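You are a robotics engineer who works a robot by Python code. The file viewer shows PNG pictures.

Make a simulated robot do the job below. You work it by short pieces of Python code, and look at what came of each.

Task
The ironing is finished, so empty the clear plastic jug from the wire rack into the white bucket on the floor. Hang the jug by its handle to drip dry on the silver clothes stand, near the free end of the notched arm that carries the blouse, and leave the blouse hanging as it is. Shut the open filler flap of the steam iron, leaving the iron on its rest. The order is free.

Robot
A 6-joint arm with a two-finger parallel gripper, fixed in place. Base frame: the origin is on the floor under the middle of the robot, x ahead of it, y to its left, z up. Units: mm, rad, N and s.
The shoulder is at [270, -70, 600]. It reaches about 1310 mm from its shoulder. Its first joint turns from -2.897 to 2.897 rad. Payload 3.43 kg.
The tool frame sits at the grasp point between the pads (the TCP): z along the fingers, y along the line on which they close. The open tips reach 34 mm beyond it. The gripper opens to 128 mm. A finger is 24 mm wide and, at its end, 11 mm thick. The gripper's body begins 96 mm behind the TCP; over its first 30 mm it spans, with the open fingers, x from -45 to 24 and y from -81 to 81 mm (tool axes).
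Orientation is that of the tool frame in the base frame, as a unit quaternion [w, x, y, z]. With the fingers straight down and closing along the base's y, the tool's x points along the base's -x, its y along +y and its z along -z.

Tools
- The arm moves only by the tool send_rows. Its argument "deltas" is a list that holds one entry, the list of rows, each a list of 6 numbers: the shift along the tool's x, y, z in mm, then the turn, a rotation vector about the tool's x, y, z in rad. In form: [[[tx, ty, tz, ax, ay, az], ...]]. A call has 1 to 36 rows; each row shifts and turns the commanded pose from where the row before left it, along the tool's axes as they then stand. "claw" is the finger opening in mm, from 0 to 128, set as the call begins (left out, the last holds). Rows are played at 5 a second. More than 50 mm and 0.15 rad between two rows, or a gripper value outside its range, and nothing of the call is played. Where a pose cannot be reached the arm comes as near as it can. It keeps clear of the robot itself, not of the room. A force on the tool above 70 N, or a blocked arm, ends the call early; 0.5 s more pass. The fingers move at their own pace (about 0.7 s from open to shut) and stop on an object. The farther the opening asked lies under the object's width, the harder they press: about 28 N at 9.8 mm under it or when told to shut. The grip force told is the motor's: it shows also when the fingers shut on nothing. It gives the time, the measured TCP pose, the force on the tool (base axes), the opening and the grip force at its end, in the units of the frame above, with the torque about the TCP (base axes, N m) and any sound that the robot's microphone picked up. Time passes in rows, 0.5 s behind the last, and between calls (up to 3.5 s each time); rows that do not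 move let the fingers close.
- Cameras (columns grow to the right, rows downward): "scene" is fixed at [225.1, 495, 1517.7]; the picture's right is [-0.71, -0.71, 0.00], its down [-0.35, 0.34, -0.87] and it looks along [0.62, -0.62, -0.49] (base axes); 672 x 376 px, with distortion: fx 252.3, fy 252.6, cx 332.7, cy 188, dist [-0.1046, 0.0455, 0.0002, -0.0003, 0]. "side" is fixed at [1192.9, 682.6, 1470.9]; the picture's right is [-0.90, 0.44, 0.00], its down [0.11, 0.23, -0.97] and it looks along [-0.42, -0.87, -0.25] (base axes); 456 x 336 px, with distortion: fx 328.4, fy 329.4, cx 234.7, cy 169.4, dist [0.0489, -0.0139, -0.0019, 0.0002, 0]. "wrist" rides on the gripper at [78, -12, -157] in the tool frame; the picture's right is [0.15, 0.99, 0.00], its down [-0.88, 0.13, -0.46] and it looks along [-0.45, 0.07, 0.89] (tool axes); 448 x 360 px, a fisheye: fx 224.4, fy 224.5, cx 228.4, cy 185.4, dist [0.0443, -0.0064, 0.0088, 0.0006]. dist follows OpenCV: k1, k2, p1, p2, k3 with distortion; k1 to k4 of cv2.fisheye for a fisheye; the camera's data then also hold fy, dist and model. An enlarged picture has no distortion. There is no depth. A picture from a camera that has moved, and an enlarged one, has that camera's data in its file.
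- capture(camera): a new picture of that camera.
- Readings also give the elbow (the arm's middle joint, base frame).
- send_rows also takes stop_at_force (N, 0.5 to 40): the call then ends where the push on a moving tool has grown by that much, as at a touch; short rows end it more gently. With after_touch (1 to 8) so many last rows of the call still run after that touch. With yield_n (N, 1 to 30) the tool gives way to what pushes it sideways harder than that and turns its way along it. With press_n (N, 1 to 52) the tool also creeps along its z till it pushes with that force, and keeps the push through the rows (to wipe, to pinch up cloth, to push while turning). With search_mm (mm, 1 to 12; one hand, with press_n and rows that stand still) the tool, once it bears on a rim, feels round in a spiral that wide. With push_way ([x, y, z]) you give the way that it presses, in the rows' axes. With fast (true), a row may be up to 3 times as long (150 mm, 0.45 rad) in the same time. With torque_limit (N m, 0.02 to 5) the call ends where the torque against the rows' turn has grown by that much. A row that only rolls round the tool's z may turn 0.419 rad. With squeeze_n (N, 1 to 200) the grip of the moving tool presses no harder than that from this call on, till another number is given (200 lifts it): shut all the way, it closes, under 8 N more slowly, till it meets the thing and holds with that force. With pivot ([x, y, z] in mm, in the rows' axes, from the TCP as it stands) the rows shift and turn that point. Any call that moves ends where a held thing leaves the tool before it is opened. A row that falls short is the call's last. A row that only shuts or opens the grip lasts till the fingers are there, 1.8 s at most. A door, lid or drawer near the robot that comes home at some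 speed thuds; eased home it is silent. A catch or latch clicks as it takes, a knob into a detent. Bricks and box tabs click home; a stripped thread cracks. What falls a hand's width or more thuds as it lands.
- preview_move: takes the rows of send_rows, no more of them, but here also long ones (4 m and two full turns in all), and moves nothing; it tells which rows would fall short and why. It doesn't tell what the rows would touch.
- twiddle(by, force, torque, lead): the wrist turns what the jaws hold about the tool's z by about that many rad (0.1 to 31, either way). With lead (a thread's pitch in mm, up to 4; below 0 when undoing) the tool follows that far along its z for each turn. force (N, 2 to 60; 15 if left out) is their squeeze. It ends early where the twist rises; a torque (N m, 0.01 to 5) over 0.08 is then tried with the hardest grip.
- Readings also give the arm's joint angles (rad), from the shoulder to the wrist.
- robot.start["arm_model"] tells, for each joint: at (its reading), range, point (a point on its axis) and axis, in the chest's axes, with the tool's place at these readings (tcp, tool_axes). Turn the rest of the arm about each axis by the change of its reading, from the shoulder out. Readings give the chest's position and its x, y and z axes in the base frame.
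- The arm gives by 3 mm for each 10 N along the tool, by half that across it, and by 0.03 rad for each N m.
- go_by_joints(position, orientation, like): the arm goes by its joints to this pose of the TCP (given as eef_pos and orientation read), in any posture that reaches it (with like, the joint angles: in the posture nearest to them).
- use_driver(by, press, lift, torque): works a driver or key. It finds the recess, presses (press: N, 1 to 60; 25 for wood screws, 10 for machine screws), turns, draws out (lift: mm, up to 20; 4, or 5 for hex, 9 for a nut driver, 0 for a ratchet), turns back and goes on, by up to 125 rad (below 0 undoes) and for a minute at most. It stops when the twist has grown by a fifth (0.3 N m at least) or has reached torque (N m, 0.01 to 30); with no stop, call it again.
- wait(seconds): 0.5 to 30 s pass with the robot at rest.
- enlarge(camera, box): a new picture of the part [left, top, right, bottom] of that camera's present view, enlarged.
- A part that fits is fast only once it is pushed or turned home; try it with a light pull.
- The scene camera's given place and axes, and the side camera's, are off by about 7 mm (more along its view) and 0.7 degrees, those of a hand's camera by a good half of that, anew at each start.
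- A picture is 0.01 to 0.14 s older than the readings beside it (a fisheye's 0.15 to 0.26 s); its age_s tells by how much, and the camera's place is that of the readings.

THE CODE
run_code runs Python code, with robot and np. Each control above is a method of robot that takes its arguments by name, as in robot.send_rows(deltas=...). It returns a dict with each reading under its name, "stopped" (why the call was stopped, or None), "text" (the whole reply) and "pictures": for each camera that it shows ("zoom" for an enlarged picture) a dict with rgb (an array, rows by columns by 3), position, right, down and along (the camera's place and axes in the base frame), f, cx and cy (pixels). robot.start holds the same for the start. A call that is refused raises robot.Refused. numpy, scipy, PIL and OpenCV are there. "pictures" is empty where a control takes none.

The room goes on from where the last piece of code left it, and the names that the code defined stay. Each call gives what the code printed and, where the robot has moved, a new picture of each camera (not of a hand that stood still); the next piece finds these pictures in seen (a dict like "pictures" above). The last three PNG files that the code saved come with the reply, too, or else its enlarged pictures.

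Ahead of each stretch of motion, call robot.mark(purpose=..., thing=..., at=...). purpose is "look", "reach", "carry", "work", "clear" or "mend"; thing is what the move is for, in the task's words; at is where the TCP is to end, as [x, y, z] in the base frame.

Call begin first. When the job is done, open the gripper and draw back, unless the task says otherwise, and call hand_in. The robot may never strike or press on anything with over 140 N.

Request:
begin()

```text
The code runs in /workdir/runs/start0.
time: 0.0
eef_pos: [652.0, -165.9, 926.7]
orientation: [-0.001, 0.0, 1.0, 0.0]
contact_force: [0.1, -0.8, 0.2]
torque: [0.02, 0.0, 0.0]
opening: 128.0
grasp_force: 0.0
joint angles: [0.244, -0.246, 0.0, 1.881, 0.0, 1.506, -0.243]
elbow: [180.5, -46.0, 1166.8]
chest position: [271.1, 0.5, 599.2]
chest axes: [[1.0, 0.0, -0.0013], [0.0, 1.0, 0.0008], [0.0013, -0.0008, 1.0]]
at 0 s; pictures: scene, wrist, side
```

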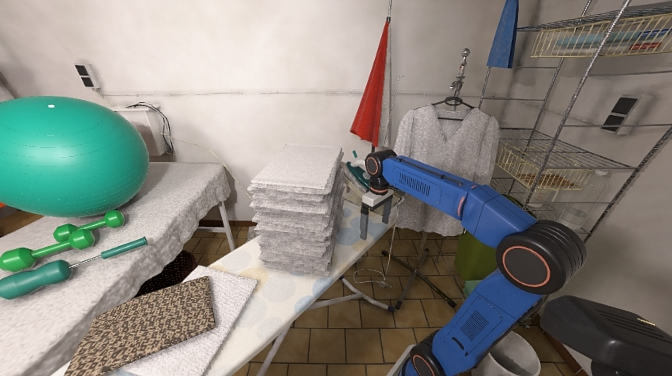

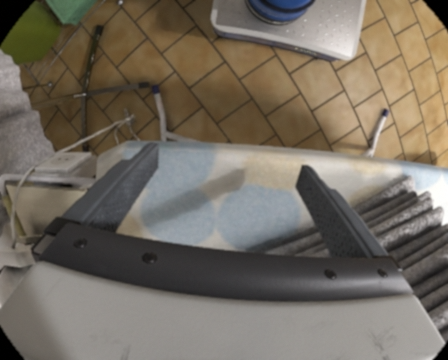

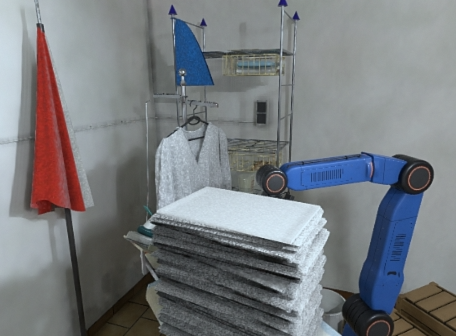

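```python
print(robot.start.keys())
print(robot.start["arm_model"])
for k,v in robot.start["pictures"].items():
    print(k,{a:b for a,b in v.items() if a!='rgb'})
from PIL import Image
def save(p,name,s=1):
    im=Image.fromarray(p['rgb'] if isinstance(p,dict) else p)
    if s!=1: im=im.resize((int(im.width*s),int(im.height*s)),Image.LANCZOS)
    im.save(name)
Z={}
def zoom(cam,box,name):
    r=robot.enlarge(camera=cam,box=box)
    p=r['pictures']['zoom']; Z[name]=p; save(p,name+'.png'); 
    print(name,p['rgb'].shape,{a:b for a,b in p.items() if a!='rgb'})
    return p
zoom('scene',[470,120,640,260],'a');zoom('scene',[390,30,520,150],'b');zoom('scene',[320,130,420,220],'c')
```

```text
dict_keys(['stopped', 'text', 'time', 'eef_pos', 'orientation', 'contact_force', 'torque', 'opening', 'grasp_force', 'joint angles', 'elbow', 'chest position', 'chest axes', 'pictures', 'arm_model'])
{'at': [0.24347, -0.24592, 0.0, 1.88094, -0.00052, 1.50639, -0.24347], 'range': [[-2.86234, 2.86234], [-1.46608, 2.05949], [0.0, 0.0], [0.03491, 2.56563], [-2.86234, 2.86234], [-2.00713, 2.00713], [-3.00197, 3.00197]], 'point': [[-0.5, -69.6, -163.4], [-0.8, -69.5, 1.6], [-41.5, -59.3, 168.1], [-94.5, -45.9, 567.6], [59.4, -84.1, 602.6], [380.5, -164.0, 581.8], [380.6, -164.0, 511.8]], 'axis': [[0.0013, -0.0008, -1.0], [0.2411, 0.9705, -0.0005], [0.0, 0.0, 0.0], [0.2411, 0.9705, -0.0005], [0.9686, -0.2407, -0.0627], [0.2411, 0.9705, -0.0009], [0.0014, -0.0013, -1.0]], 'slides': [False, False, False, False, False, False, False], 'tcp': [380.9, -164.3, 330.8], 'tool_axes': [[-1.0, 0.0001, -0.0014], [0.0001, 1.0, -0.0013], [0.0014, -0.0013, -1.0]]}
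scene {'position': array([ 225.1,  495. , 1517.7]), 'right': array([-0.7052, -0.709 ,  0.    ]), 'down': array([-0.3451,  0.3433, -0.8735]), 'along': array([ 0.6193, -0.616 , -0.4868]), 'f': 252.3, 'cx': 332.7, 'cy': 188.0, 'fy': 252.6, 'dist': array([-0.1046,  0.0455,  0.0002, -0.0003,  0.    ]), 'model': 'radial', 'age_s': 0.097}
wrist {'position': array([ 574.9, -175.8, 1083.9]), 'right': array([-0.1467,  0.9891,  0.0011]), 'down': array([0.8802, 0.1301, 0.4563]), 'along': array([ 0.4512,  0.0679, -0.8899]), 'f': 224.4, 'cx': 228.4, 'cy': 185.4, 'fy': 224.5, 'dist': array([ 0.0443, -0.0064,  0.0088,  0.0006]), 'model': 'fisheye', 'age_s': 0.253}
side {'position': array([1192.9,  682.6, 1470.9]), 'right': array([-0.899,  0.438,  0.   ]), 'down': array([ 0.1102,  0.2262, -0.9678]), 'along': array([-0.4239, -0.87  , -0.2517]), 'f': 328.4, 'cx': 234.7, 'cy': 169.4, 'fy': 329.4, 'dist': array([ 0.0489, -0.0139, -0.0019,  0.0002,  0.    ]), 'model': 'radial', 'age_s': 0.11}
a (378, 672, 3) {'position': array([ 225.1,  495. , 1517.7]), 'right': array([-0.7052, -0.709 ,  0.    ]), 'down': array([-0.3451,  0.3433, -0.8735]), 'along': array([ 0.6193, -0.616 , -0.4868]), 'f': 641.2, 'cx': -235.9, 'cy': 183.4, 'age_s': 0.097}
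b (378, 672, 3) {'position': array([ 225.1,  495. , 1517.7]), 'right': array([-0.7052, -0.709 ,  0.    ]), 'down': array([-0.3451,  0.3433, -0.8735]), 'along': array([ 0.6193, -0.616 , -0.4868]), 'f': 734.6, 'cx': -38.5, 'cy': 488.9, 'age_s': 0.097}
c (378, 672, 3) {'position': array([ 225.1,  495. , 1517.7]), 'right': array([-0.7052, -0.709 ,  0.    ]), 'down': array([-0.3451,  0.3433, -0.8735]), 'along': array([ 0.6193, -0.616 , -0.4868]), 'f': 1043.0, 'cx': 178.5, 'cy': 243.6, 'age_s': 0.097}
at 0 s; pictures: a.png, b.png, c.png
```

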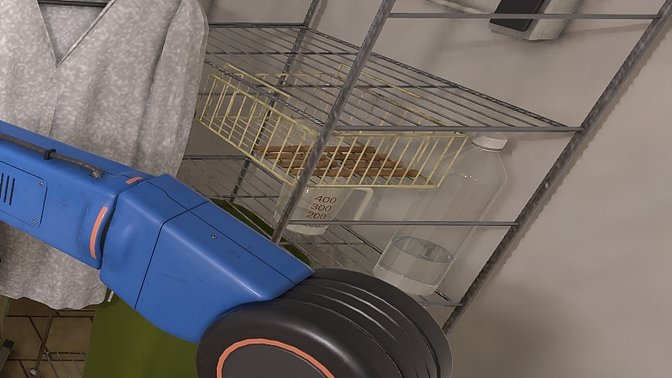

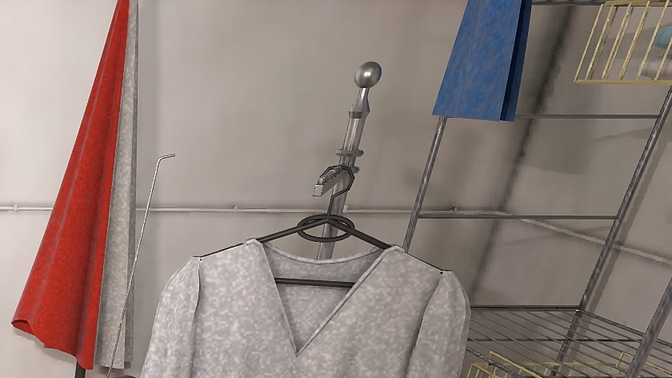

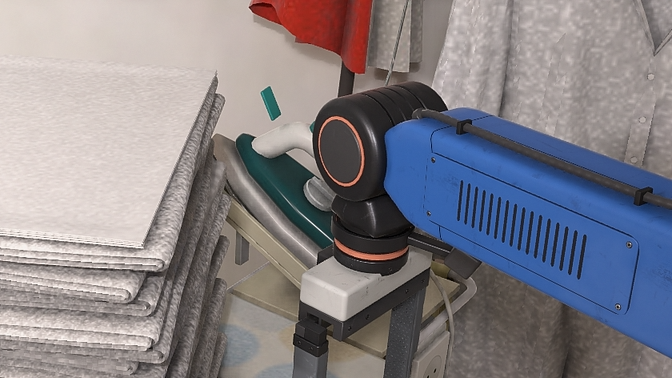

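```python
zoom('side',[215,130,305,210],'d');zoom('side',[150,60,240,140],'e');zoom('side',[115,195,185,265],'f')
```

```text
d (334, 456, 3) {'position': array([1192.9,  682.6, 1470.9]), 'right': array([-0.899,  0.438,  0.   ]), 'down': array([ 0.1102,  0.2262, -0.9678]), 'along': array([-0.4239, -0.87  , -0.2517]), 'f': 1376.8, 'cx': 122.2, 'cy': 164.3, 'age_s': 0.11}
e (334, 456, 3) {'position': array([1192.9,  682.6, 1470.9]), 'right': array([-0.899,  0.438,  0.   ]), 'down': array([ 0.1102,  0.2262, -0.9678]), 'along': array([-0.4239, -0.87  , -0.2517]), 'f': 1385.3, 'cx': 394.7, 'cy': 456.9, 'age_s': 0.11}
f (334, 456, 3) {'position': array([1192.9,  682.6, 1470.9]), 'right': array([-0.899,  0.438,  0.   ]), 'down': array([ 0.1102,  0.2262, -0.9678]), 'along': array([-0.4239, -0.87  , -0.2517]), 'f': 1576.0, 'cx': 632.2, 'cy': -122.0, 'age_s': 0.11}
at 0 s; pictures: d.png, e.png, f.png
```

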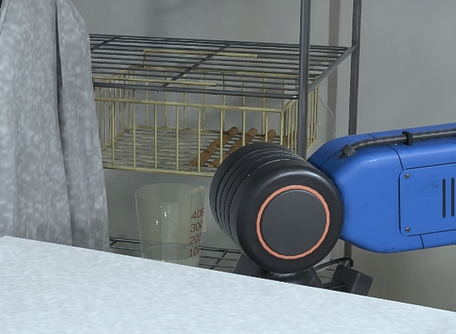

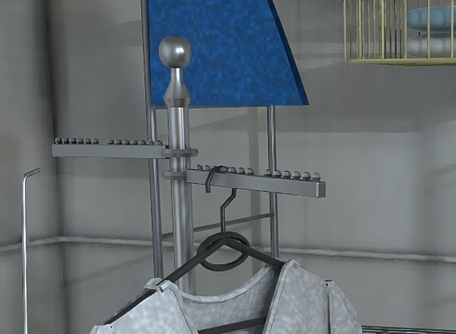

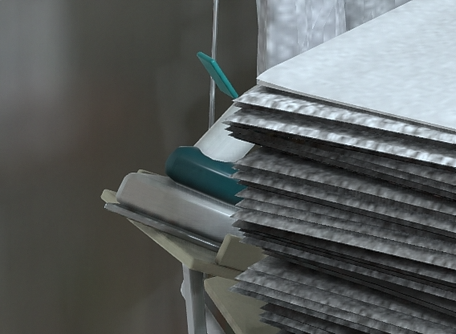

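```python
zoom('scene',[535,180,590,220],'jug_s');p=zoom('side',[230,165,270,195],'jug_d');save(p,'jug_d.png',2);zoom('scene',[440,45,480,115],'arm_s')
```

```text
jug_s (378, 672, 3) {'position': array([ 225.1,  495. , 1517.7]), 'right': array([-0.7052, -0.709 ,  0.    ]), 'down': array([-0.3451,  0.3433, -0.8735]), 'along': array([ 0.6193, -0.616 , -0.4868]), 'f': 2240.3, 'cx': -1828.1, 'cy': 76.1, 'age_s': 0.097}
jug_d (334, 456, 3) {'position': array([1192.9,  682.6, 1470.9]), 'right': array([-0.899,  0.438,  0.   ]), 'down': array([ 0.1102,  0.2262, -0.9678]), 'along': array([-0.4239, -0.87  , -0.2517]), 'f': 3670.3, 'cx': 57.3, 'cy': 48.9, 'age_s': 0.11}
arm_s (378, 672, 3) {'position': array([ 225.1,  495. , 1517.7]), 'right': array([-0.7052, -0.709 ,  0.    ]), 'down': array([-0.3451,  0.3433, -0.8735]), 'along': array([ 0.6193, -0.616 , -0.4868]), 'f': 1253.0, 'cx': -323.9, 'cy': 749.2, 'age_s': 0.097}
at 0 s; pictures: jug_s.png, jug_d.png, arm_s.png
```

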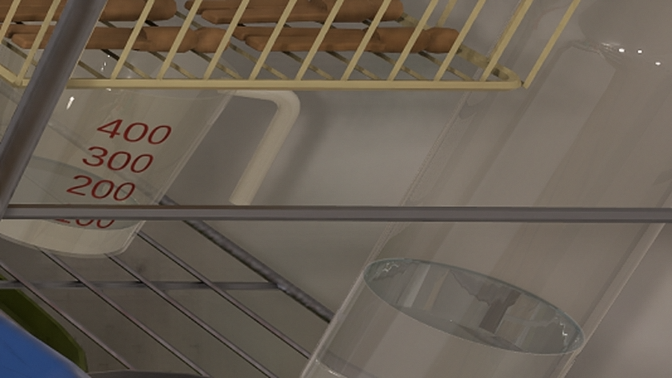

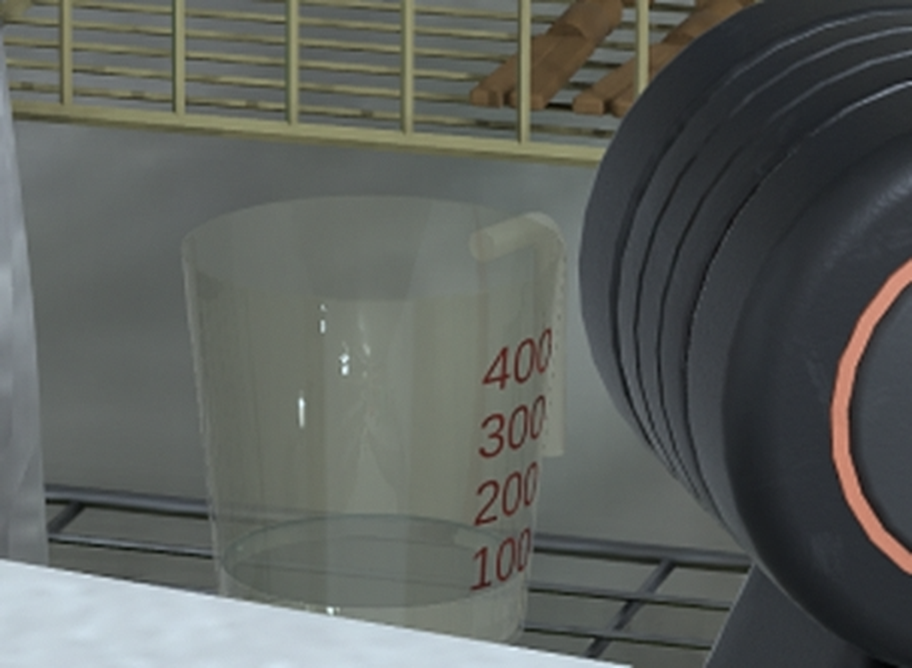

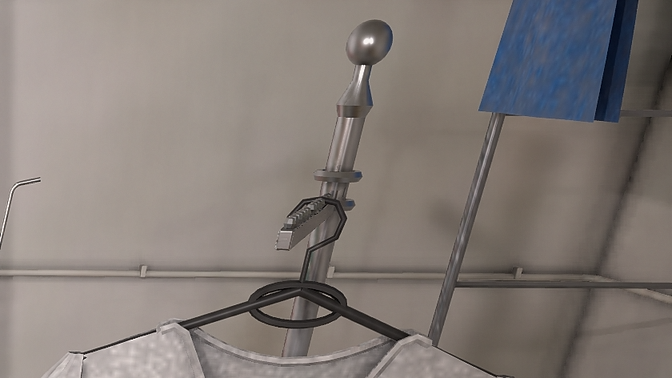

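```python
import cv2
from scipy.spatial.transform import Rotation as Rot
np.set_printoptions(precision=3,suppress=True,linewidth=150)
def ray(p,u,v):
    f=p['f'];fy=p.get('fy',f)
    if 'dist' in p and p.get('model'):
        K=np.array([[f,0,p['cx']],[0,fy,p['cy']],[0,0,1.]])
        pt=np.array([[[u,v]]],float)
        if p['model']=='fisheye': x,y=cv2.fisheye.undistortPoints(pt,K,np.array(p['dist'],float))[0,0]
        else: x,y=cv2.undistortPointsIter(pt,K,np.array(p['dist'],float),None,None,(3,100,1e-9))[0,0]
    else: x=(u-p['cx'])/f;y=(v-p['cy'])/fy
    d=np.array(p['along'])+x*np.array(p['right'])+y*np.array(p['down'])
    return np.array(p['position'],float),d/np.linalg.norm(d)
def proj(p,X):
    X=np.atleast_2d(np.array(X,float))-p['position']
    c=np.stack([X@p['right'],X@p['down'],X@p['along']],1)
    f=p['f'];fy=p.get('fy',f)
    K=np.array([[f,0,p['cx']],[0,fy,p['cy']],[0,0,1.]])
    if 'dist' in p and p.get('model'):
        if p['model']=='fisheye':
            r=np.hypot(c[:,0],c[:,1]);th=np.arctan2(r,c[:,2]);k=p['dist']
            td=th*(1+k[0]*th**2+k[1]*th**4+k[2]*th**6+k[3]*th**8)
            o=np.stack([f*td*c[:,0]/r+p['cx'],fy*td*c[:,1]/r+p['cy']],1)
        else: o=cv2.projectPoints(c,np.zeros(3),np.zeros(3),K,np.array(p['dist'],float))[0][:,0]
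    else: o=np.stack([f*c[:,0]/c[:,2]+p['cx'],fy*c[:,1]/c[:,2]+p['cy']],1)
    return o
def tri(*obs):
    A=np.zeros((3,3));b=np.zeros(3);rs=[]
    for p,u,v in obs:
        if isinstance(p,str):p=Z[p]
        o,d=ray(p,u,v);M=np.eye(3)-np.outer(d,d);A+=M;b+=M@o;rs.append((o,M))
    X=np.linalg.solve(A,b)
    return X.round(1),[round(float(np.linalg.norm(M@(X-o))),1) for o,M in rs]
def atz(p,u,v,z):
    if isinstance(p,str):p=Z[p]
    o,d=ray(p,u,v);return (o+d*(z-o[2])/d[2]).round(1)
S0=robot.start['pictures']
print('ball',tri(('arm_s',369,42),('e',175,52)))
print('arm tip',tri(('arm_s',283,241),('e',322,189)))
print('collar up',tri(('arm_s',338,175),('e',179,152)))
print('collar lo',tri(('arm_s',332,203),('e',180,174)))
print('hook top',tri(('arm_s',322,200),('e',217,168)))
print('hanger mid',tri(('arm_s',301,286),('e',223,236)))
print('400',tri(('jug_s',134,132),('jug_d',523/2,359/2)))
print('200',tri(('jug_s',101,188),('jug_d',510/2,494/2)))
print('handle corner',tri(('jug_s',289,102),('jug_d',548/2,230/2)))
print('handle end',tri(('jug_s',240,203),('jug_d',550/2,455/2)))
print('flap top',tri(('c',266,89),('f',201,54)))
print('flap bot',tri(('c',276,118),('f',236,97)))
print('cord holder',tri(('b',174,155),('e',39,171)))
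print('basket corner',tri(('jug_s',20,82),('d',282,181)))
zoom('scene',[455,300,575,376],'bucket');p=zoom('side',[175,88,225,118],'arm_d');save(p,'arm_d.png',2);zoom('side',[200,0,320,200],'rack_d')
```

```text
ball (array([ 707.8, -873.4, 1522. ]), [2.8, 2.8])
arm tip (array([ 644.5, -608.3, 1383.3]), [1.3, 1.3])
collar up (array([ 707.7, -873.4, 1412.3]), [2.3, 2.3])
collar lo (array([ 707.4, -873.9, 1387.7]), [2.3, 2.3])
hook top (array([ 689.3, -796.2, 1397.1]), [2.0, 2.0])
hanger mid (array([ 687.6, -788.4, 1323.8]), [2.1, 2.1])
400 (array([  216.4, -1057.2,   875.8]), [0.7, 0.7])
200 (array([  218.5, -1060.3,   835.7]), [0.2, 0.2])
handle corner (array([  160. , -1143.3,   884.3]), [1.5, 1.5])
handle end (array([  158. , -1144.2,   815.3]), [0.3, 0.3])
flap top (array([1002.7, -428.2, 1060. ]), [3.2, 3.2])
flap bot (array([ 981.2, -423.1, 1027. ]), [5.8, 5.8])
cord holder (array([ 908.9, -672.9, 1406.4]), [4.0, 4.0])
basket corner (array([ 263.3, -758. , 1006.5]), [0.4, 0.4])
bucket (378, 672, 3) {'position': array([ 225.1,  495. , 1517.7]), 'right': array([-0.705, -0.709,  0.   ]), 'down': array([-0.345,  0.343, -0.874]), 'along': array([ 0.619, -0.616, -0.487]), 'f': 1143.0, 'cx': -536.4, 'cy': -527.2, 'age_s': 0.097}
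arm_d (334, 456, 3) {'position': array([1192.9,  682.6, 1470.9]), 'right': array([-0.899,  0.438,  0.   ]), 'down': array([ 0.11 ,  0.226, -0.968]), 'along': array([-0.424, -0.87 , -0.252]), 'f': 3003.6, 'cx': 544.3, 'cy': 770.0, 'age_s': 0.11}
rack_d (334, 456, 3) {'position': array([1192.9,  682.6, 1470.9]), 'right': array([-0.899,  0.438,  0.   ]), 'down': array([ 0.11 ,  0.226, -0.968]), 'along': array([-0.424, -0.87 , -0.252]), 'f': 557.0, 'cx': 185.2, 'cy': 282.1, 'age_s': 0.11}
at 0 s; pictures: bucket.png, arm_d.png, rack_d.png
```

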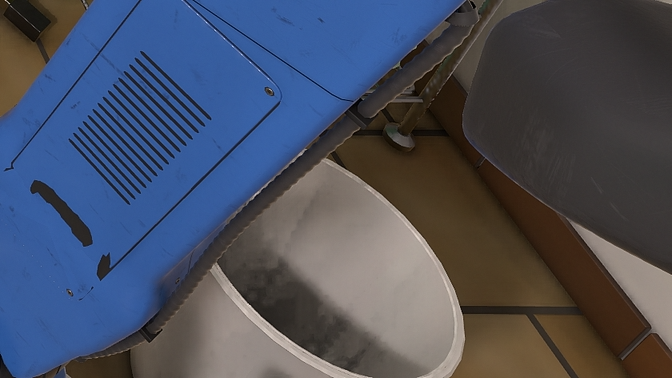

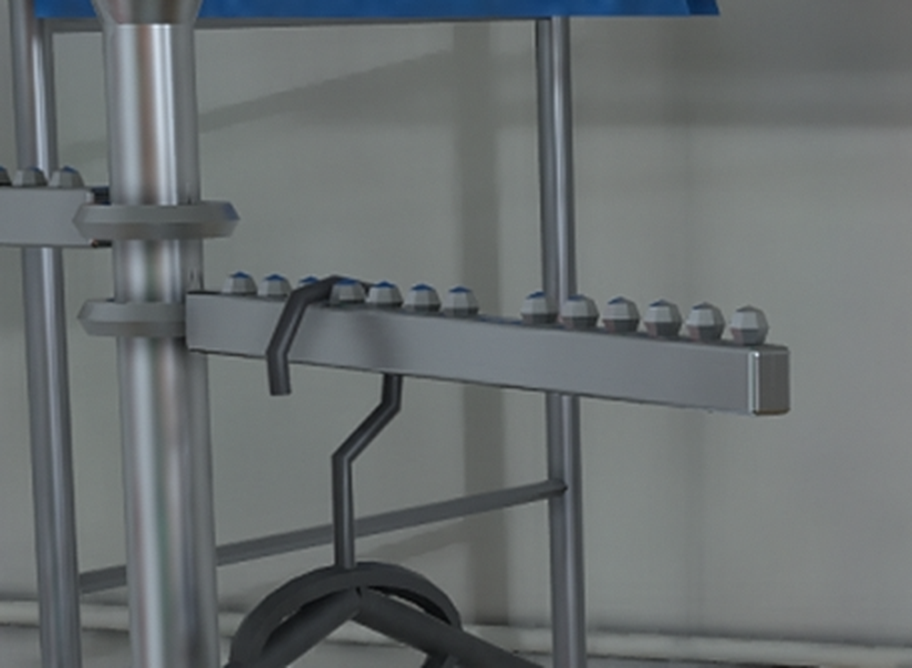

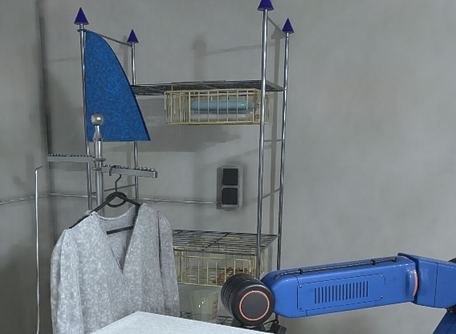

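```python
print('shelf FR',tri(('a',328,129),('d',303,95)))
print('shelf BR',tri(('a',581,129),('d',355,47)))
print('basket BR top',tri(('a',466,134),('d',320,70)))
for z in [750,770,790]:
    print(z,'low shelf back corner',atz('a',460,303,z),'rung',atz('a',516,223,z+130),atz('a',283,222,z+130))
print('foot',atz('bucket',398,140,0))
for z in [250,280,300,330]:
    pts=np.array([atz('bucket',u,v,z) for u,v in [(329,160),(400,210),(445,270),(463,330),(450,372),(330,368),(270,325),(215,268)]])
    A=np.c_[2*pts[:,:2],np.ones(len(pts))];s=np.linalg.lstsq(A,(pts[:,:2]**2).sum(1),rcond=None)[0]
    print(z,s[:2],np.sqrt(s[2]+s[0]**2+s[1]**2))
save(S0['scene'],'s0.png',2);zoom('side',[300,260,400,336],'bucket_d');save(S0['wrist'],'w0.png',2)
```

```text
shelf FR (array([ 252.7, -731.3, 1120.7]), [1.8, 1.8])
shelf BR (array([  -16.1, -1000.8,  1120.2]), [1.2, 1.2])
basket BR top (array([ 100.2, -918.4, 1104.9]), [5.0, 5.0])
750 low shelf back corner [  -23.5 -1066.4   750. ] rung [  -44.9 -1186.9   880. ] [ 258.  -887.2  880. ]
770 low shelf back corner [  -17.1 -1025.7   770. ] rung [  -36.4 -1134.2   900. ] [ 257.  -843.8  900. ]
790 low shelf back corner [ -10.6 -985.   790. ] rung [  -28.  -1081.4   920. ] [ 255.9 -800.5  920. ]
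foot [  -16.5 -1020.5    -0. ]
250 [  55.647 -575.646] 116.59082595861922
280 [  59.632 -550.31 ] 113.80854876072694
300 [  62.297 -533.41 ] 111.97463386566407
330 [  66.279 -508.074] 109.20106810459113
bucket_d (334, 456, 3) {'position': array([1192.9,  682.6, 1470.9]), 'right': array([-0.899,  0.438,  0.   ]), 'down': array([ 0.11 ,  0.226, -0.968]), 'along': array([-0.424, -0.87 , -0.252]), 'f': 1460.2, 'cx': -278.1, 'cy': -397.3, 'age_s': 0.11}
at 0 s; pictures: s0.png, bucket_d.png, w0.png
```

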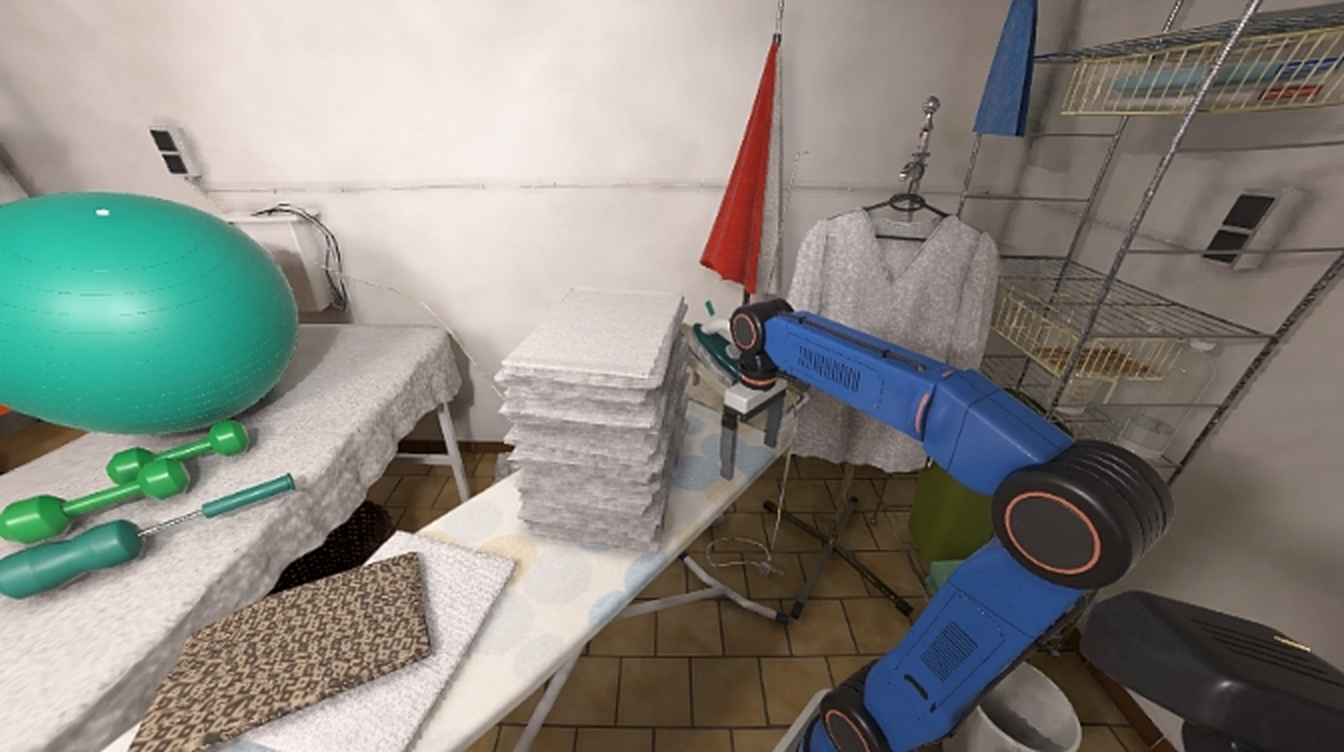

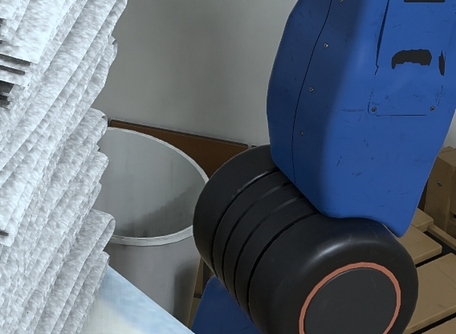

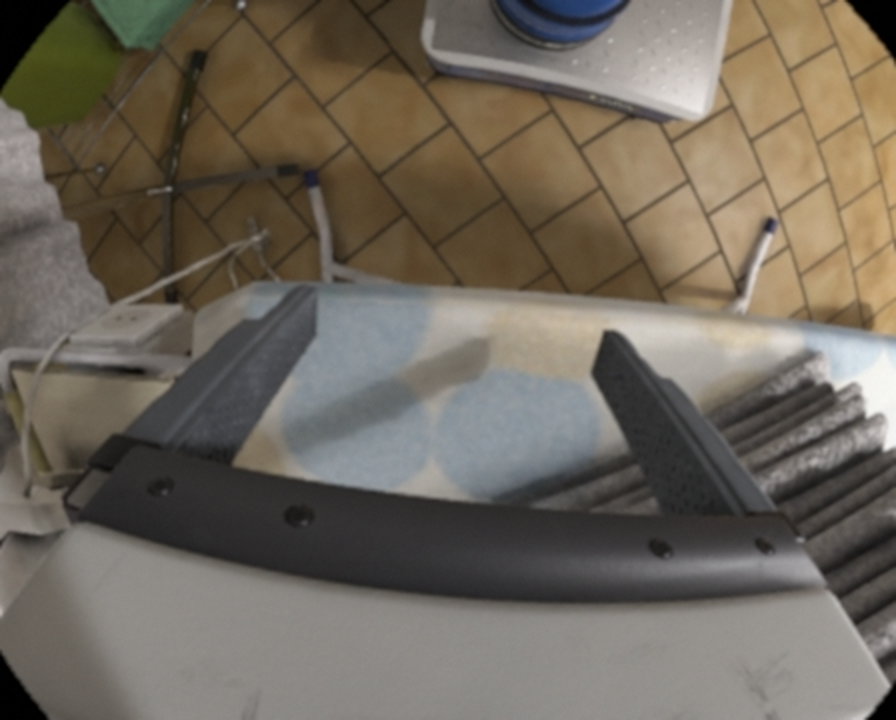

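```python
from scipy.optimize import least_squares
obs=[('bucket',u,v) for u,v in [(329,160),(400,210),(445,270),(463,330),(450,372),(330,368),(270,325),(215,268)]]+[('bucket_d',u,v) for u,v in [(110,128),(160,139),(200,165),(190,231),(150,241),(112,240)]]
def res(x):
    return [np.linalg.norm(ray_at(o,x[2])[:2]-x[:2])-x[3] for o in obs]
def ray_at(o,z):
    a,d=ray(Z[o[0]],o[1],o[2]);return a+d*(z-a[2])/d[2]
s=least_squares(res,[60,-550,280,113]);print(s.x,s.fun)
p=zoom('scene',[335,143,385,180],'flap_s');save(p,'flap_s.png',2);p=zoom('side',[130,200,165,240],'flap_d');save(p,'flap_d.png',2)
```

```text
[  66.239 -510.348  326.419  110.722] [-0.926  0.582 -1.164 -1.296  0.196 -1.146 -4.48  -0.479 -1.591  2.186  3.281 -0.169  0.473  4.533]
flap_s (378, 672, 3) {'position': array([ 225.1,  495. , 1517.7]), 'right': array([-0.705, -0.709,  0.   ]), 'down': array([-0.345,  0.343, -0.874]), 'along': array([ 0.619, -0.616, -0.487]), 'f': 2551.6, 'cx': 57.7, 'cy': 458.4, 'age_s': 0.097}
flap_d (334, 456, 3) {'position': array([1192.9,  682.6, 1470.9]), 'right': array([-0.899,  0.438,  0.   ]), 'down': array([ 0.11 ,  0.226, -0.968]), 'along': array([-0.424, -0.87 , -0.252]), 'f': 2762.1, 'cx': 958.0, 'cy': -256.2, 'age_s': 0.11}
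at 0 s; pictures: flap_s.png, flap_d.png
```

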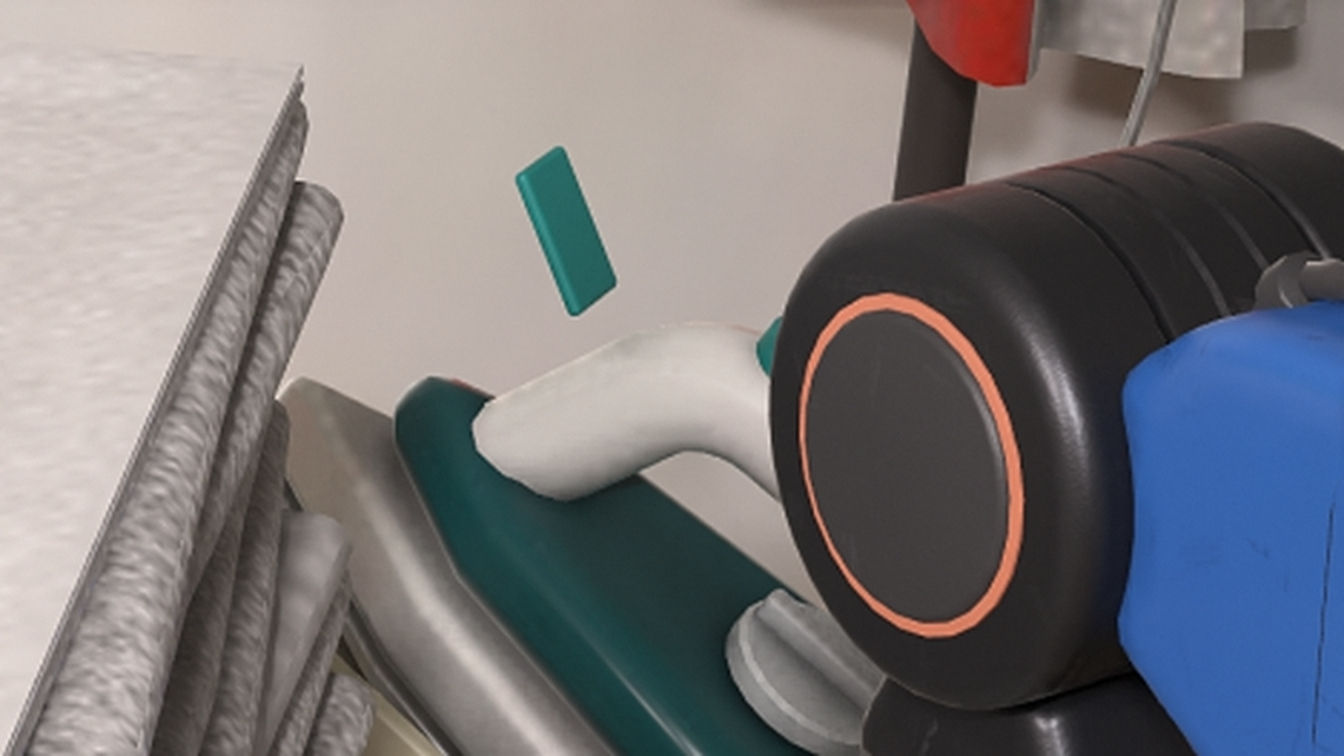

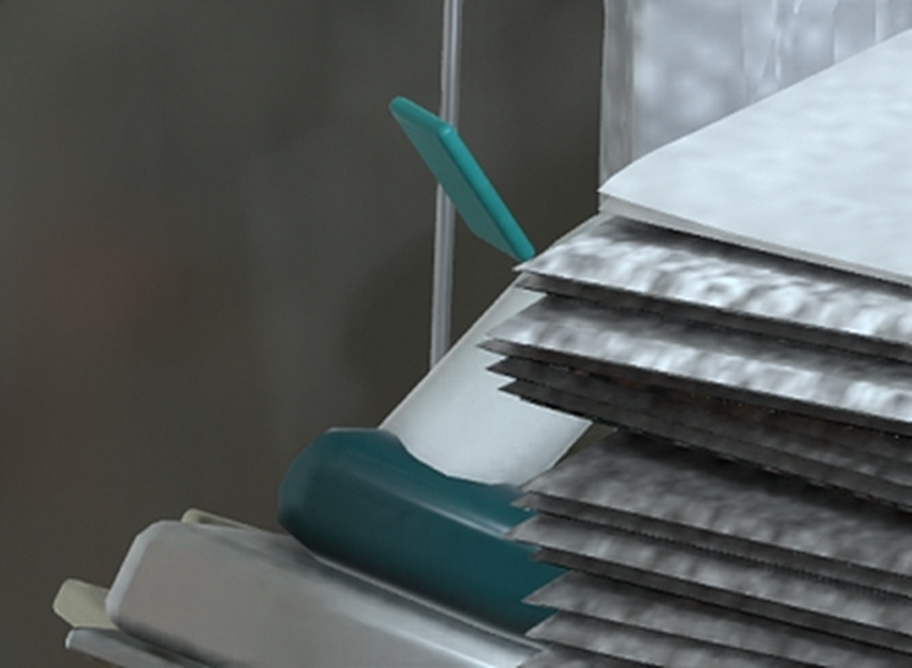

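```python
def t2(a,b): return tri(('flap_s',a[0]/2,a[1]/2),('flap_d',b[0]/2,b[1]/2))
for n,a,b in [('top near',(520,177),(448,127)),('top far',(561,148),(396,101)),('bot near',(574,314),(528,260)),('bot far',(615,283),(478,236)),('green tip',(400,410),(282,490)),('post front base',(485,405),(382,427)),('sole tip',(283,395),(120,560)),('stack corner',(302,66),(600,188))]:
    print(n,t2(a,b))
sc,sd=S0['scene'],S0['side']
print('stack',tri((sc,341,148),(sd,157,211)),tri((sc,286,144),(sd,157,211)))
for z in [1180,1200,1220]:
    print(z,[atz(sc,u,v,z) for u,v in [(341,148),(286,144),(251,181),(325,190)]],[atz(sd,u,v,z) for u,v in [(157,211),(206,187),(322,207),(296,245)]])
```

```text
top near (array([ 997.1, -412.7, 1060.4]), [4.1, 4.1])
top far (array([1003.4, -435.3, 1059.8]), [4.5, 4.5])
bot near (array([ 981.9, -417.4, 1026.8]), [4.4, 4.4])
bot far (array([ 987.9, -439.9, 1025.9]), [5.4, 5.4])
green tip (array([1035.7, -414. ,  986.1]), [3.8, 3.8])
post front base (array([1013.4, -421.7,  992.3]), [3.4, 3.4])
sole tip (array([1069.7, -405.8,  981.7]), [4.4, 4.4])
stack corner (array([ 988.8, -318.8, 1097.1]), [21.2, 21.2])
stack (array([ 987.1, -312.7, 1094.5]), [16.2, 16.2]) (array([1039.5,  -50.9, 1181.8]), [1.0, 1.0])
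1180 [array([ 856.5, -178.2, 1180. ]), array([1046.2,  -55.8, 1180. ]), array([ 853.1,  207.5, 1180. ]), array([ 661.6,   90.3, 1180. ])] [array([1038.9,  -52.9, 1180. ]), array([ 867.4, -176.6, 1180. ]), array([ 670.9,   97.3, 1180. ]), array([ 845. ,  229.7, 1180. ])]
1200 [array([ 819.1, -138.3, 1200. ]), array([ 997.6,  -23.1, 1200. ]), array([ 815.9,  224.5, 1200. ]), array([ 635.7,  114.3, 1200. ])] [array([1049.4,   -2.3, 1200. ]), array([ 889.8, -117.5, 1200. ]), array([ 706.8,  137.5, 1200. ]), array([ 869. ,  260.9, 1200. ])]
1220 [array([ 781.7,  -98.5, 1220. ]), array([ 949. ,    9.5, 1220. ]), array([ 778.7,  241.5, 1220. ]), array([ 609.9,  138.3, 1220. ])] [array([1060. ,   48.3, 1220. ]), array([ 912.2,  -58.5, 1220. ]), array([ 742.7,  177.8, 1220. ]), array([ 892.9,  292. , 1220. ])]
at 0 s; pictures: none, as the robot has not moved
```

```python
H=np.array([985,-428.5,1026.]); sdir=np.array([0.964,0.264,0]);sdir/=np.linalg.norm(sdir); ndir=np.cross([0,0,1],sdir)
def onplane(p,u,v,P0,n):
    if isinstance(p,str):p=Z[p]
    o,d=ray(p,u,v);return o+d*((P0-o)@n)/(d@n)
for n,(u,v) in dict(tip=(540,162),bot=(595,299),postbase=(492,400),postmid=(620,338),top=(700,321),btn=(775,320)).items():
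    X=onplane('flap_s',u/2,v/2,H,ndir)-H;print(n,round(X@sdir,1),round(X[2],1))
for n,(u,v) in dict(tip=(422,114),bot=(503,248),postbase=(382,427),postmid=(520,275),top=(597,215)).items():
    X=onplane('flap_d',u/2,v/2,H,ndir)-H;print(n,round(X@sdir,1),round(X[2],1))
AM=robot.start['arm_model'];CP=np.array(robot.start['chest position']);CA=np.array(robot.start['chest axes']).T
JI=[0,1,3,4,5,6]
q_at=np.array(AM['at'])[JI];PT=np.array(AM['point'])[JI];AX=np.array(AM['axis'])[JI];AX/=np.linalg.norm(AX,axis=1)[:,None];RG=np.array(AM['range'])[JI]
T0=np.array(AM['tcp']);R0=np.array(AM['tool_axes']).T
def fk(q,full=False):
    R=np.eye(3);t=np.zeros(3);P=[];A=[]
    for i in range(6):
        P.append(CP+CA@(R@PT[i]+t));A.append(CA@R@AX[i])
        Ri=Rot.from_rotvec(AX[i]*(q[i]-q_at[i])).as_matrix()
        t=t+R@(PT[i]-Ri@PT[i]);R=R@Ri
    p=CP+CA@(R@T0+t);Rt=CA@R@R0
    return (p,Rt,np.array(P),np.array(A)) if full else (p,Rt)
def ik(p,R,q0):
    def r(q):
        a,b=fk(q);return np.r_[a-p,300*Rot.from_matrix(b@R.T).as_rotvec()]
    s=least_squares(r,np.clip(q0,RG[:,0]+1e-4,RG[:,1]-1e-4),bounds=(RG[:,0],RG[:,1]));return s.x,np.linalg.norm(s.fun)
def q2R(q): return Rot.from_quat([q[1],q[2],q[3],q[0]]).as_matrix()
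def R2q(R): x=Rot.from_matrix(R).as_quat();return [float(x[3]),float(x[0]),float(x[1]),float(x[2])]
ST={'r':robot.start}
def cur(): r=ST['r'];return np.array(r['eef_pos'],float),q2R(r['orientation'])
def curq(): return np.array(ST['r']['joint angles'])[JI]
from scipy.interpolate import PchipInterpolator,CubicSpline
from scipy.spatial.transform import RotationSpline,Slerp
def path(wps,vp=40,vr=0.12,start=None,ease=True):
    p0,Rs=start if start is not None else cur()
    P=np.array([p0]+[w[0] for w in wps],float);Rr=Rot.from_matrix([Rs]+[w[1] for w in wps])
    d=[max(np.linalg.norm(P[i+1]-P[i])/vp,(Rr[i].inv()*Rr[i+1]).magnitude()/vr,1e-3) for i in range(len(P)-1)]
    t=np.r_[0,np.cumsum(d)]
    fp=PchipInterpolator(t,P);fr=Slerp(t,Rr)
    n=int(np.ceil(t[-1]))+(2 if ease else 0)
    w=np.ones(n)
    if ease and n>=4: w[0]=w[-1]=.33;w[1]=w[-2]=.67
    ts=np.clip(np.cumsum(w)/w.sum()*t[-1],0,t[-1])
    return [(fp(x),fr(x).as_matrix()) for x in ts]
def rows_of(poses,start=None):
    p,R=start if start is not None else cur();rows=[]
    for a,b in poses:
        rows.append([float(x) for x in np.r_[R.T@(a-p),Rot.from_matrix(R.T@b).as_rotvec()]]);p,R=a,b
    return rows
def play(poses,**kw):
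    rows=rows_of(poses)
    for i in range(0,len(rows),36):
        r=robot.send_rows(deltas=[rows[i:i+36]],**kw);ST['r']=r
        if r['stopped']: break
    print(r['text']);print('target',poses[-1][0]);return r
def Rz(a): return Rot.from_euler('z',a,degrees=True).as_matrix()
Rdown=np.diag([-1.,1,-1])
print(fk(curq()))
Rf=Rz(15.3)@Rdown
pre=H-30*sdir+[0,0,34+55]
ps=path([([745,-310,1075],Rz(8)@Rdown),([860,-420,1120],Rz(13)@Rdown),(pre,Rf)])
q=curq()
for a,b in ps:
    q,e=ik(a,b,q);print(a,q,round(e,2))
print(robot.preview_move(deltas=[rows_of(ps)])['text'])
```

```text
tip 15.5 38.7
bot -1.2 5.6
postbase 26.1 -27.6
postmid -8.5 -3.4
top -29.8 5.6
btn -49.6 9.9
tip 14.9 29.3
bot -1.1 -5.0
postbase 28.9 -37.0
postmid -4.5 -12.1
top -23.2 -3.4
(array([ 652.467, -164.155,  929.376]), array([[-1.   ,  0.001,  0.001],
       [ 0.001,  1.   , -0.   ],
       [-0.001, -0.   , -1.   ]]))
[ 655.195 -173.601  937.462] [ 0.265 -0.236  1.856 -0.001  1.523 -0.273] 0.0
[ 662.543 -189.313  958.574] [ 0.297 -0.214  1.795 -0.001  1.562 -0.321] 0.0
[ 675.476 -212.952  988.04 ] [ 0.341 -0.174  1.7   -0.001  1.617 -0.388] 0.0
[ 690.476 -236.806 1014.745] [ 0.38  -0.128  1.602 -0.     1.668 -0.449] 0.0
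[ 707.218 -260.861 1038.331] [ 0.414 -0.076  1.503 -0.     1.715 -0.507] 0.0
[ 725.376 -285.108 1058.445] [ 0.443 -0.02   1.403 -0.     1.76  -0.559] 0.0
[ 744.625 -309.534 1074.73 ] [ 0.469  0.039  1.302 -0.     1.801 -0.609] 0.0
[ 766.009 -336.885 1089.12 ] [ 0.495  0.108  1.189 -0.     1.845 -0.655] 0.0
[ 790.58  -366.879 1102.673] [ 0.52   0.19   1.053 -0.     1.898 -0.699] 0.0
[ 817.862 -394.548 1113.419] [ 0.536  0.283  0.899 -0.     1.96  -0.735] 0.0
[ 847.381 -414.918 1119.39 ] [ 0.54   0.37   0.756 -0.     2.007 -0.759] 3.29
[ 879.399 -425.561 1119.941] [ 0.53   0.429  0.672 -0.     2.007 -0.766] 13.09
[ 916.058 -433.253 1118.843] [ 0.514  0.493  0.581 -0.     2.007 -0.765] 24.29
[ 942.596 -436.045 1116.678] [ 0.5    0.537  0.518 -0.     2.007 -0.762] 32.24
[ 956.065 -436.424 1115.   ] [ 0.492  0.559  0.488 -0.     2.007 -0.759] 36.11
would fall short: row 12, 13, 14 (row 12: joint 5 at its end (1 is at the shoulder); short by 35.0 mm and 0.017 rad; no clear posture reaches the last pose from here; it does with the tool turned by [-0.262, -0.454, 0.0] rad about the base axes)
at 0 s; pictures: scene, wrist, side
```

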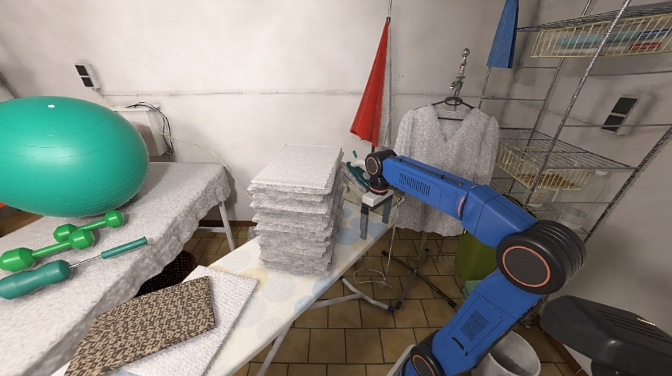

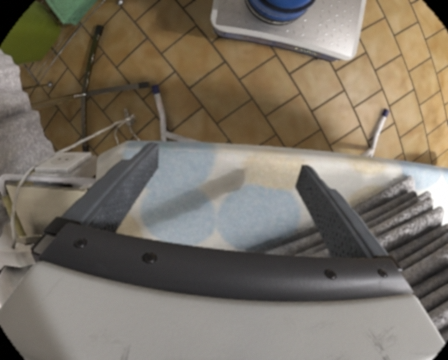

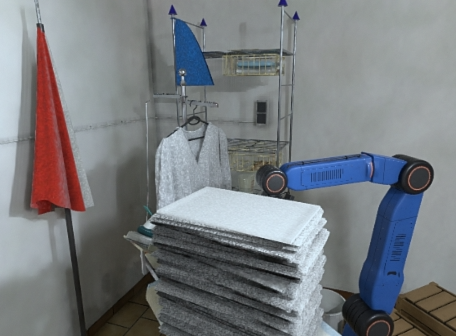

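```python
def Rax(ax,a): return Rot.from_rotvec(np.array(ax,float)/np.linalg.norm(ax)*np.radians(a)).as_matrix()
for a,b in [(15,0),(20,0),(25,0),(30,0),(15,10),(20,10)]:
    R=Rax(sdir,-b)@Rax(ndir,-a)@Rf
    for s_,z_ in [(-30,50),(10,30),(35,-20)]:
        tip=H+s_*sdir+[0,0,z_]
        q,e=ik(tip-34*R[:,2],R,np.array([.5,.3,.9,0,1.6,-.7]));print(a,b,R[:,2],q,round(e,1),fk(q,1)[2][4])
```

```text
15 0 [ 0.25   0.068 -0.966] [ 0.562  0.514  0.555  0.202  1.888 -0.748] 0.0 [ 884.839 -455.944 1351.266]
15 0 [ 0.25   0.068 -0.966] [ 0.523  0.572  0.497  0.194  1.88  -0.713] 0.0 [ 923.422 -445.38  1331.266]
15 0 [ 0.25   0.068 -0.966] [ 0.5    0.533  0.686  0.183  1.73  -0.72 ] 0.0 [ 947.533 -438.776 1281.266]
20 0 [ 0.33  0.09 -0.94] [ 0.587  0.445  0.692  0.266  1.763 -0.771] 0.0 [ 861.969 -462.206 1343.781]
20 0 [ 0.33  0.09 -0.94] [ 0.546  0.493  0.657  0.255  1.741 -0.738] 0.0 [ 900.551 -451.642 1323.782]
20 0 [ 0.33  0.09 -0.94] [ 0.522  0.473  0.804  0.245  1.612 -0.747] 0.0 [ 924.663 -445.038 1273.782]
25 0 [ 0.408  0.112 -0.906] [ 0.611  0.389  0.806  0.333  1.653 -0.802] 0.0 [ 839.815 -468.272 1334.258]
25 0 [ 0.408  0.112 -0.906] [ 0.569  0.432  0.781  0.319  1.622 -0.77 ] 0.0 [ 878.397 -457.708 1314.259]
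25 0 [ 0.408  0.112 -0.906] [ 0.544  0.423  0.907  0.312  1.504 -0.783] 0.0 [ 902.508 -451.104 1264.258]
30 0 [ 0.482  0.132 -0.866] [ 0.636  0.341  0.907  0.404  1.553 -0.84 ] 0.0 [ 818.545 -474.095 1322.768]
30 0 [ 0.482  0.132 -0.866] [ 0.592  0.381  0.888  0.389  1.516 -0.81 ] 0.0 [ 857.127 -463.531 1302.769]
30 0 [ 0.482  0.132 -0.866] [ 0.566  0.379  1.     0.384  1.405 -0.828] 0.0 [ 881.238 -456.927 1252.769]
15 10 [ 0.294 -0.093 -0.951] [ 0.515  0.397  0.764  0.064  1.674 -0.789] 0.0 [ 872.21  -409.842 1347.085]
15 10 [ 0.294 -0.093 -0.951] [ 0.476  0.448  0.727  0.052  1.658 -0.754] 0.0 [ 910.793 -399.277 1327.086]
15 10 [ 0.294 -0.093 -0.951] [ 0.453  0.436  0.858  0.045  1.537 -0.738] 0.0 [ 934.906 -392.674 1277.087]
20 10 [ 0.373 -0.067 -0.925] [ 0.541  0.346  0.86   0.135  1.57  -0.814] 0.0 [ 849.684 -417.357 1339.713]
20 10 [ 0.373 -0.067 -0.925] [ 0.5    0.393  0.832  0.12   1.546 -0.779] 0.0 [ 888.266 -406.792 1319.715]
20 10 [ 0.373 -0.067 -0.925] [ 0.476  0.388  0.949  0.113  1.432 -0.769] 0.0 [ 912.379 -400.189 1269.715]
at 0 s; pictures: none, as the robot has not moved
```

```python
Rp=Rax(ndir,-18)@Rf
def tipp(s_,z_,n_=0): return H+s_*sdir+n_*ndir+np.array([0,0,z_])-34*Rp[:,2]
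ps=path([([745,-310,1060],Rax(ndir,-5)@Rz(8)@Rdown),([860,-440,1118],Rax(ndir,-14)@Rz(13)@Rdown),(tipp(-25,42),Rp)])
q=curq()
for a,b in ps:
    q,e=ik(a,b,q);print(a,q,round(e,2),fk(q,1)[2][4])
pv=robot.preview_move(deltas=[rows_of(ps)])['text'];print(pv)
if 'would fall short' not in pv:
    robot.mark(purpose='reach',thing='filler flap of the steam iron',at=[float(x) for x in ps[-1][0]])
    play(ps,claw=0)
    p=zoom('scene',[335,133,390,180],'flap_s2');save(p,'flap_s2.png',2);p=zoom('side',[130,190,170,235],'flap_d2');save(p,'flap_d2.png',2)
    p=zoom('wrist',[150,110,310,250],'flap_w2');save(p,'flap_w2.png',2)
```

```text
[ 656.09  -173.898  936.3  ] [ 0.267 -0.236  1.859  0.002  1.516 -0.275] 0.0 [ 655.276 -174.175 1187.299]
[ 664.961 -190.256  955.207] [ 0.302 -0.215  1.803  0.007  1.542 -0.327] 0.0 [ 661.579 -191.075 1206.183]
[ 679.516 -214.964  981.825] [ 0.352 -0.179  1.717  0.016  1.579 -0.4  ] 0.0 [ 672.321 -216.666 1232.717]
[ 695.493 -240.007 1006.29 ] [ 0.397 -0.137  1.629  0.027  1.613 -0.469] 0.0 [ 684.509 -242.686 1257.036]
[ 712.721 -265.371 1028.335] [ 0.438 -0.089  1.538  0.038  1.646 -0.531] 0.0 [ 697.977 -269.118 1278.874]
[ 731.028 -291.041 1047.695] [ 0.474 -0.038  1.445  0.051  1.677 -0.589] 0.0 [ 712.555 -295.946 1297.967]
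[ 750.259 -317.399 1064.281] [ 0.509  0.016  1.353  0.067  1.704 -0.642] 0.0 [ 726.95  -323.697 1314.117]
[ 770.716 -350.156 1080.734] [ 0.553  0.077  1.249  0.094  1.726 -0.696] 0.0 [ 739.515 -358.363 1329.653]
[ 792.867 -385.724 1096.391] [ 0.595  0.15   1.127  0.123  1.756 -0.746] 0.0 [ 753.842 -395.973 1344.127]
[ 817.102 -416.944 1109.108] [ 0.624  0.227  0.999  0.153  1.789 -0.78 ] 0.0 [ 770.336 -429.367 1355.4  ]
[ 843.816 -436.656 1116.743] [ 0.635  0.297  0.885  0.182  1.814 -0.795] 0.0 [ 789.4   -451.383 1361.331]
[ 873.879 -439.988 1117.375] [ 0.621  0.349  0.809  0.204  1.814 -0.789] 0.0 [ 812.259 -456.818 1360.111]
[ 910.199 -439.564 1111.577] [ 0.598  0.404  0.739  0.222  1.804 -0.776] 0.0 [ 841.9   -458.192 1352.387]
[ 937.086 -438.628 1104.599] [ 0.58   0.445  0.691  0.233  1.794 -0.766] 0.0 [ 864.36  -458.515 1344.008]
[ 950.754 -437.878 1100.336] [ 0.571  0.466  0.668  0.238  1.788 -0.761] 0.0 [ 875.863 -458.402 1339.023]
every row is in reach
time: 4.2
eef_pos: [950.5, -436.0, 1103.9]
orientation: [0.155, -0.13, 0.979, 0.019]
contact_force: [-0.4, 0.2, -0.4]
torque: [-0.02, -0.01, -0.03]
opening: 0.0
grasp_force: 20.3
joint angles: [0.565, 0.464, 0.0, 0.653, 0.236, 1.801, -0.752]
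elbow: [519.4, -227.6, 1092.5]
joints allow a turn about the tool's z of: [3.665, -2.094]
chest position: [271.6, -0.7, 597.6]
chest axes: [[1.0, 0.0, -0.0018], [0.0, 1.0, 0.0019], [0.0018, -0.0019, 1.0]]
target [ 950.754 -437.878 1100.336]
flap_s2 (378, 672, 3) {'position': array([ 225.1,  495. , 1517.7]), 'right': array([-0.705, -0.709,  0.   ]), 'down': array([-0.345,  0.343, -0.874]), 'along': array([ 0.619, -0.616, -0.487]), 'f': 2003.8, 'cx': 96.8, 'cy': 441.0, 'age_s': 0.096}
flap_d2 (334, 456, 3) {'position': array([1192.9,  682.6, 1470.9]), 'right': array([-0.899,  0.438,  0.   ]), 'down': array([ 0.11 ,  0.226, -0.968]), 'along': array([-0.424, -0.87 , -0.252]), 'f': 2451.3, 'cx': 857.4, 'cy': -153.4, 'age_s': 0.109}
flap_w2 (448, 448, 3) {'position': array([ 834.2, -479.7, 1229.7]), 'right': array([-0.394,  0.918, -0.045]), 'down': array([0.638, 0.308, 0.706]), 'along': array([ 0.662,  0.249, -0.707]), 'f': 583.9, 'cx': 218.9, 'cy': 239.8, 'age_s': 0.252}
at 4 s; pictures: scene, wrist, side, flap_s2.png, flap_d2.png, flap_w2.png
```

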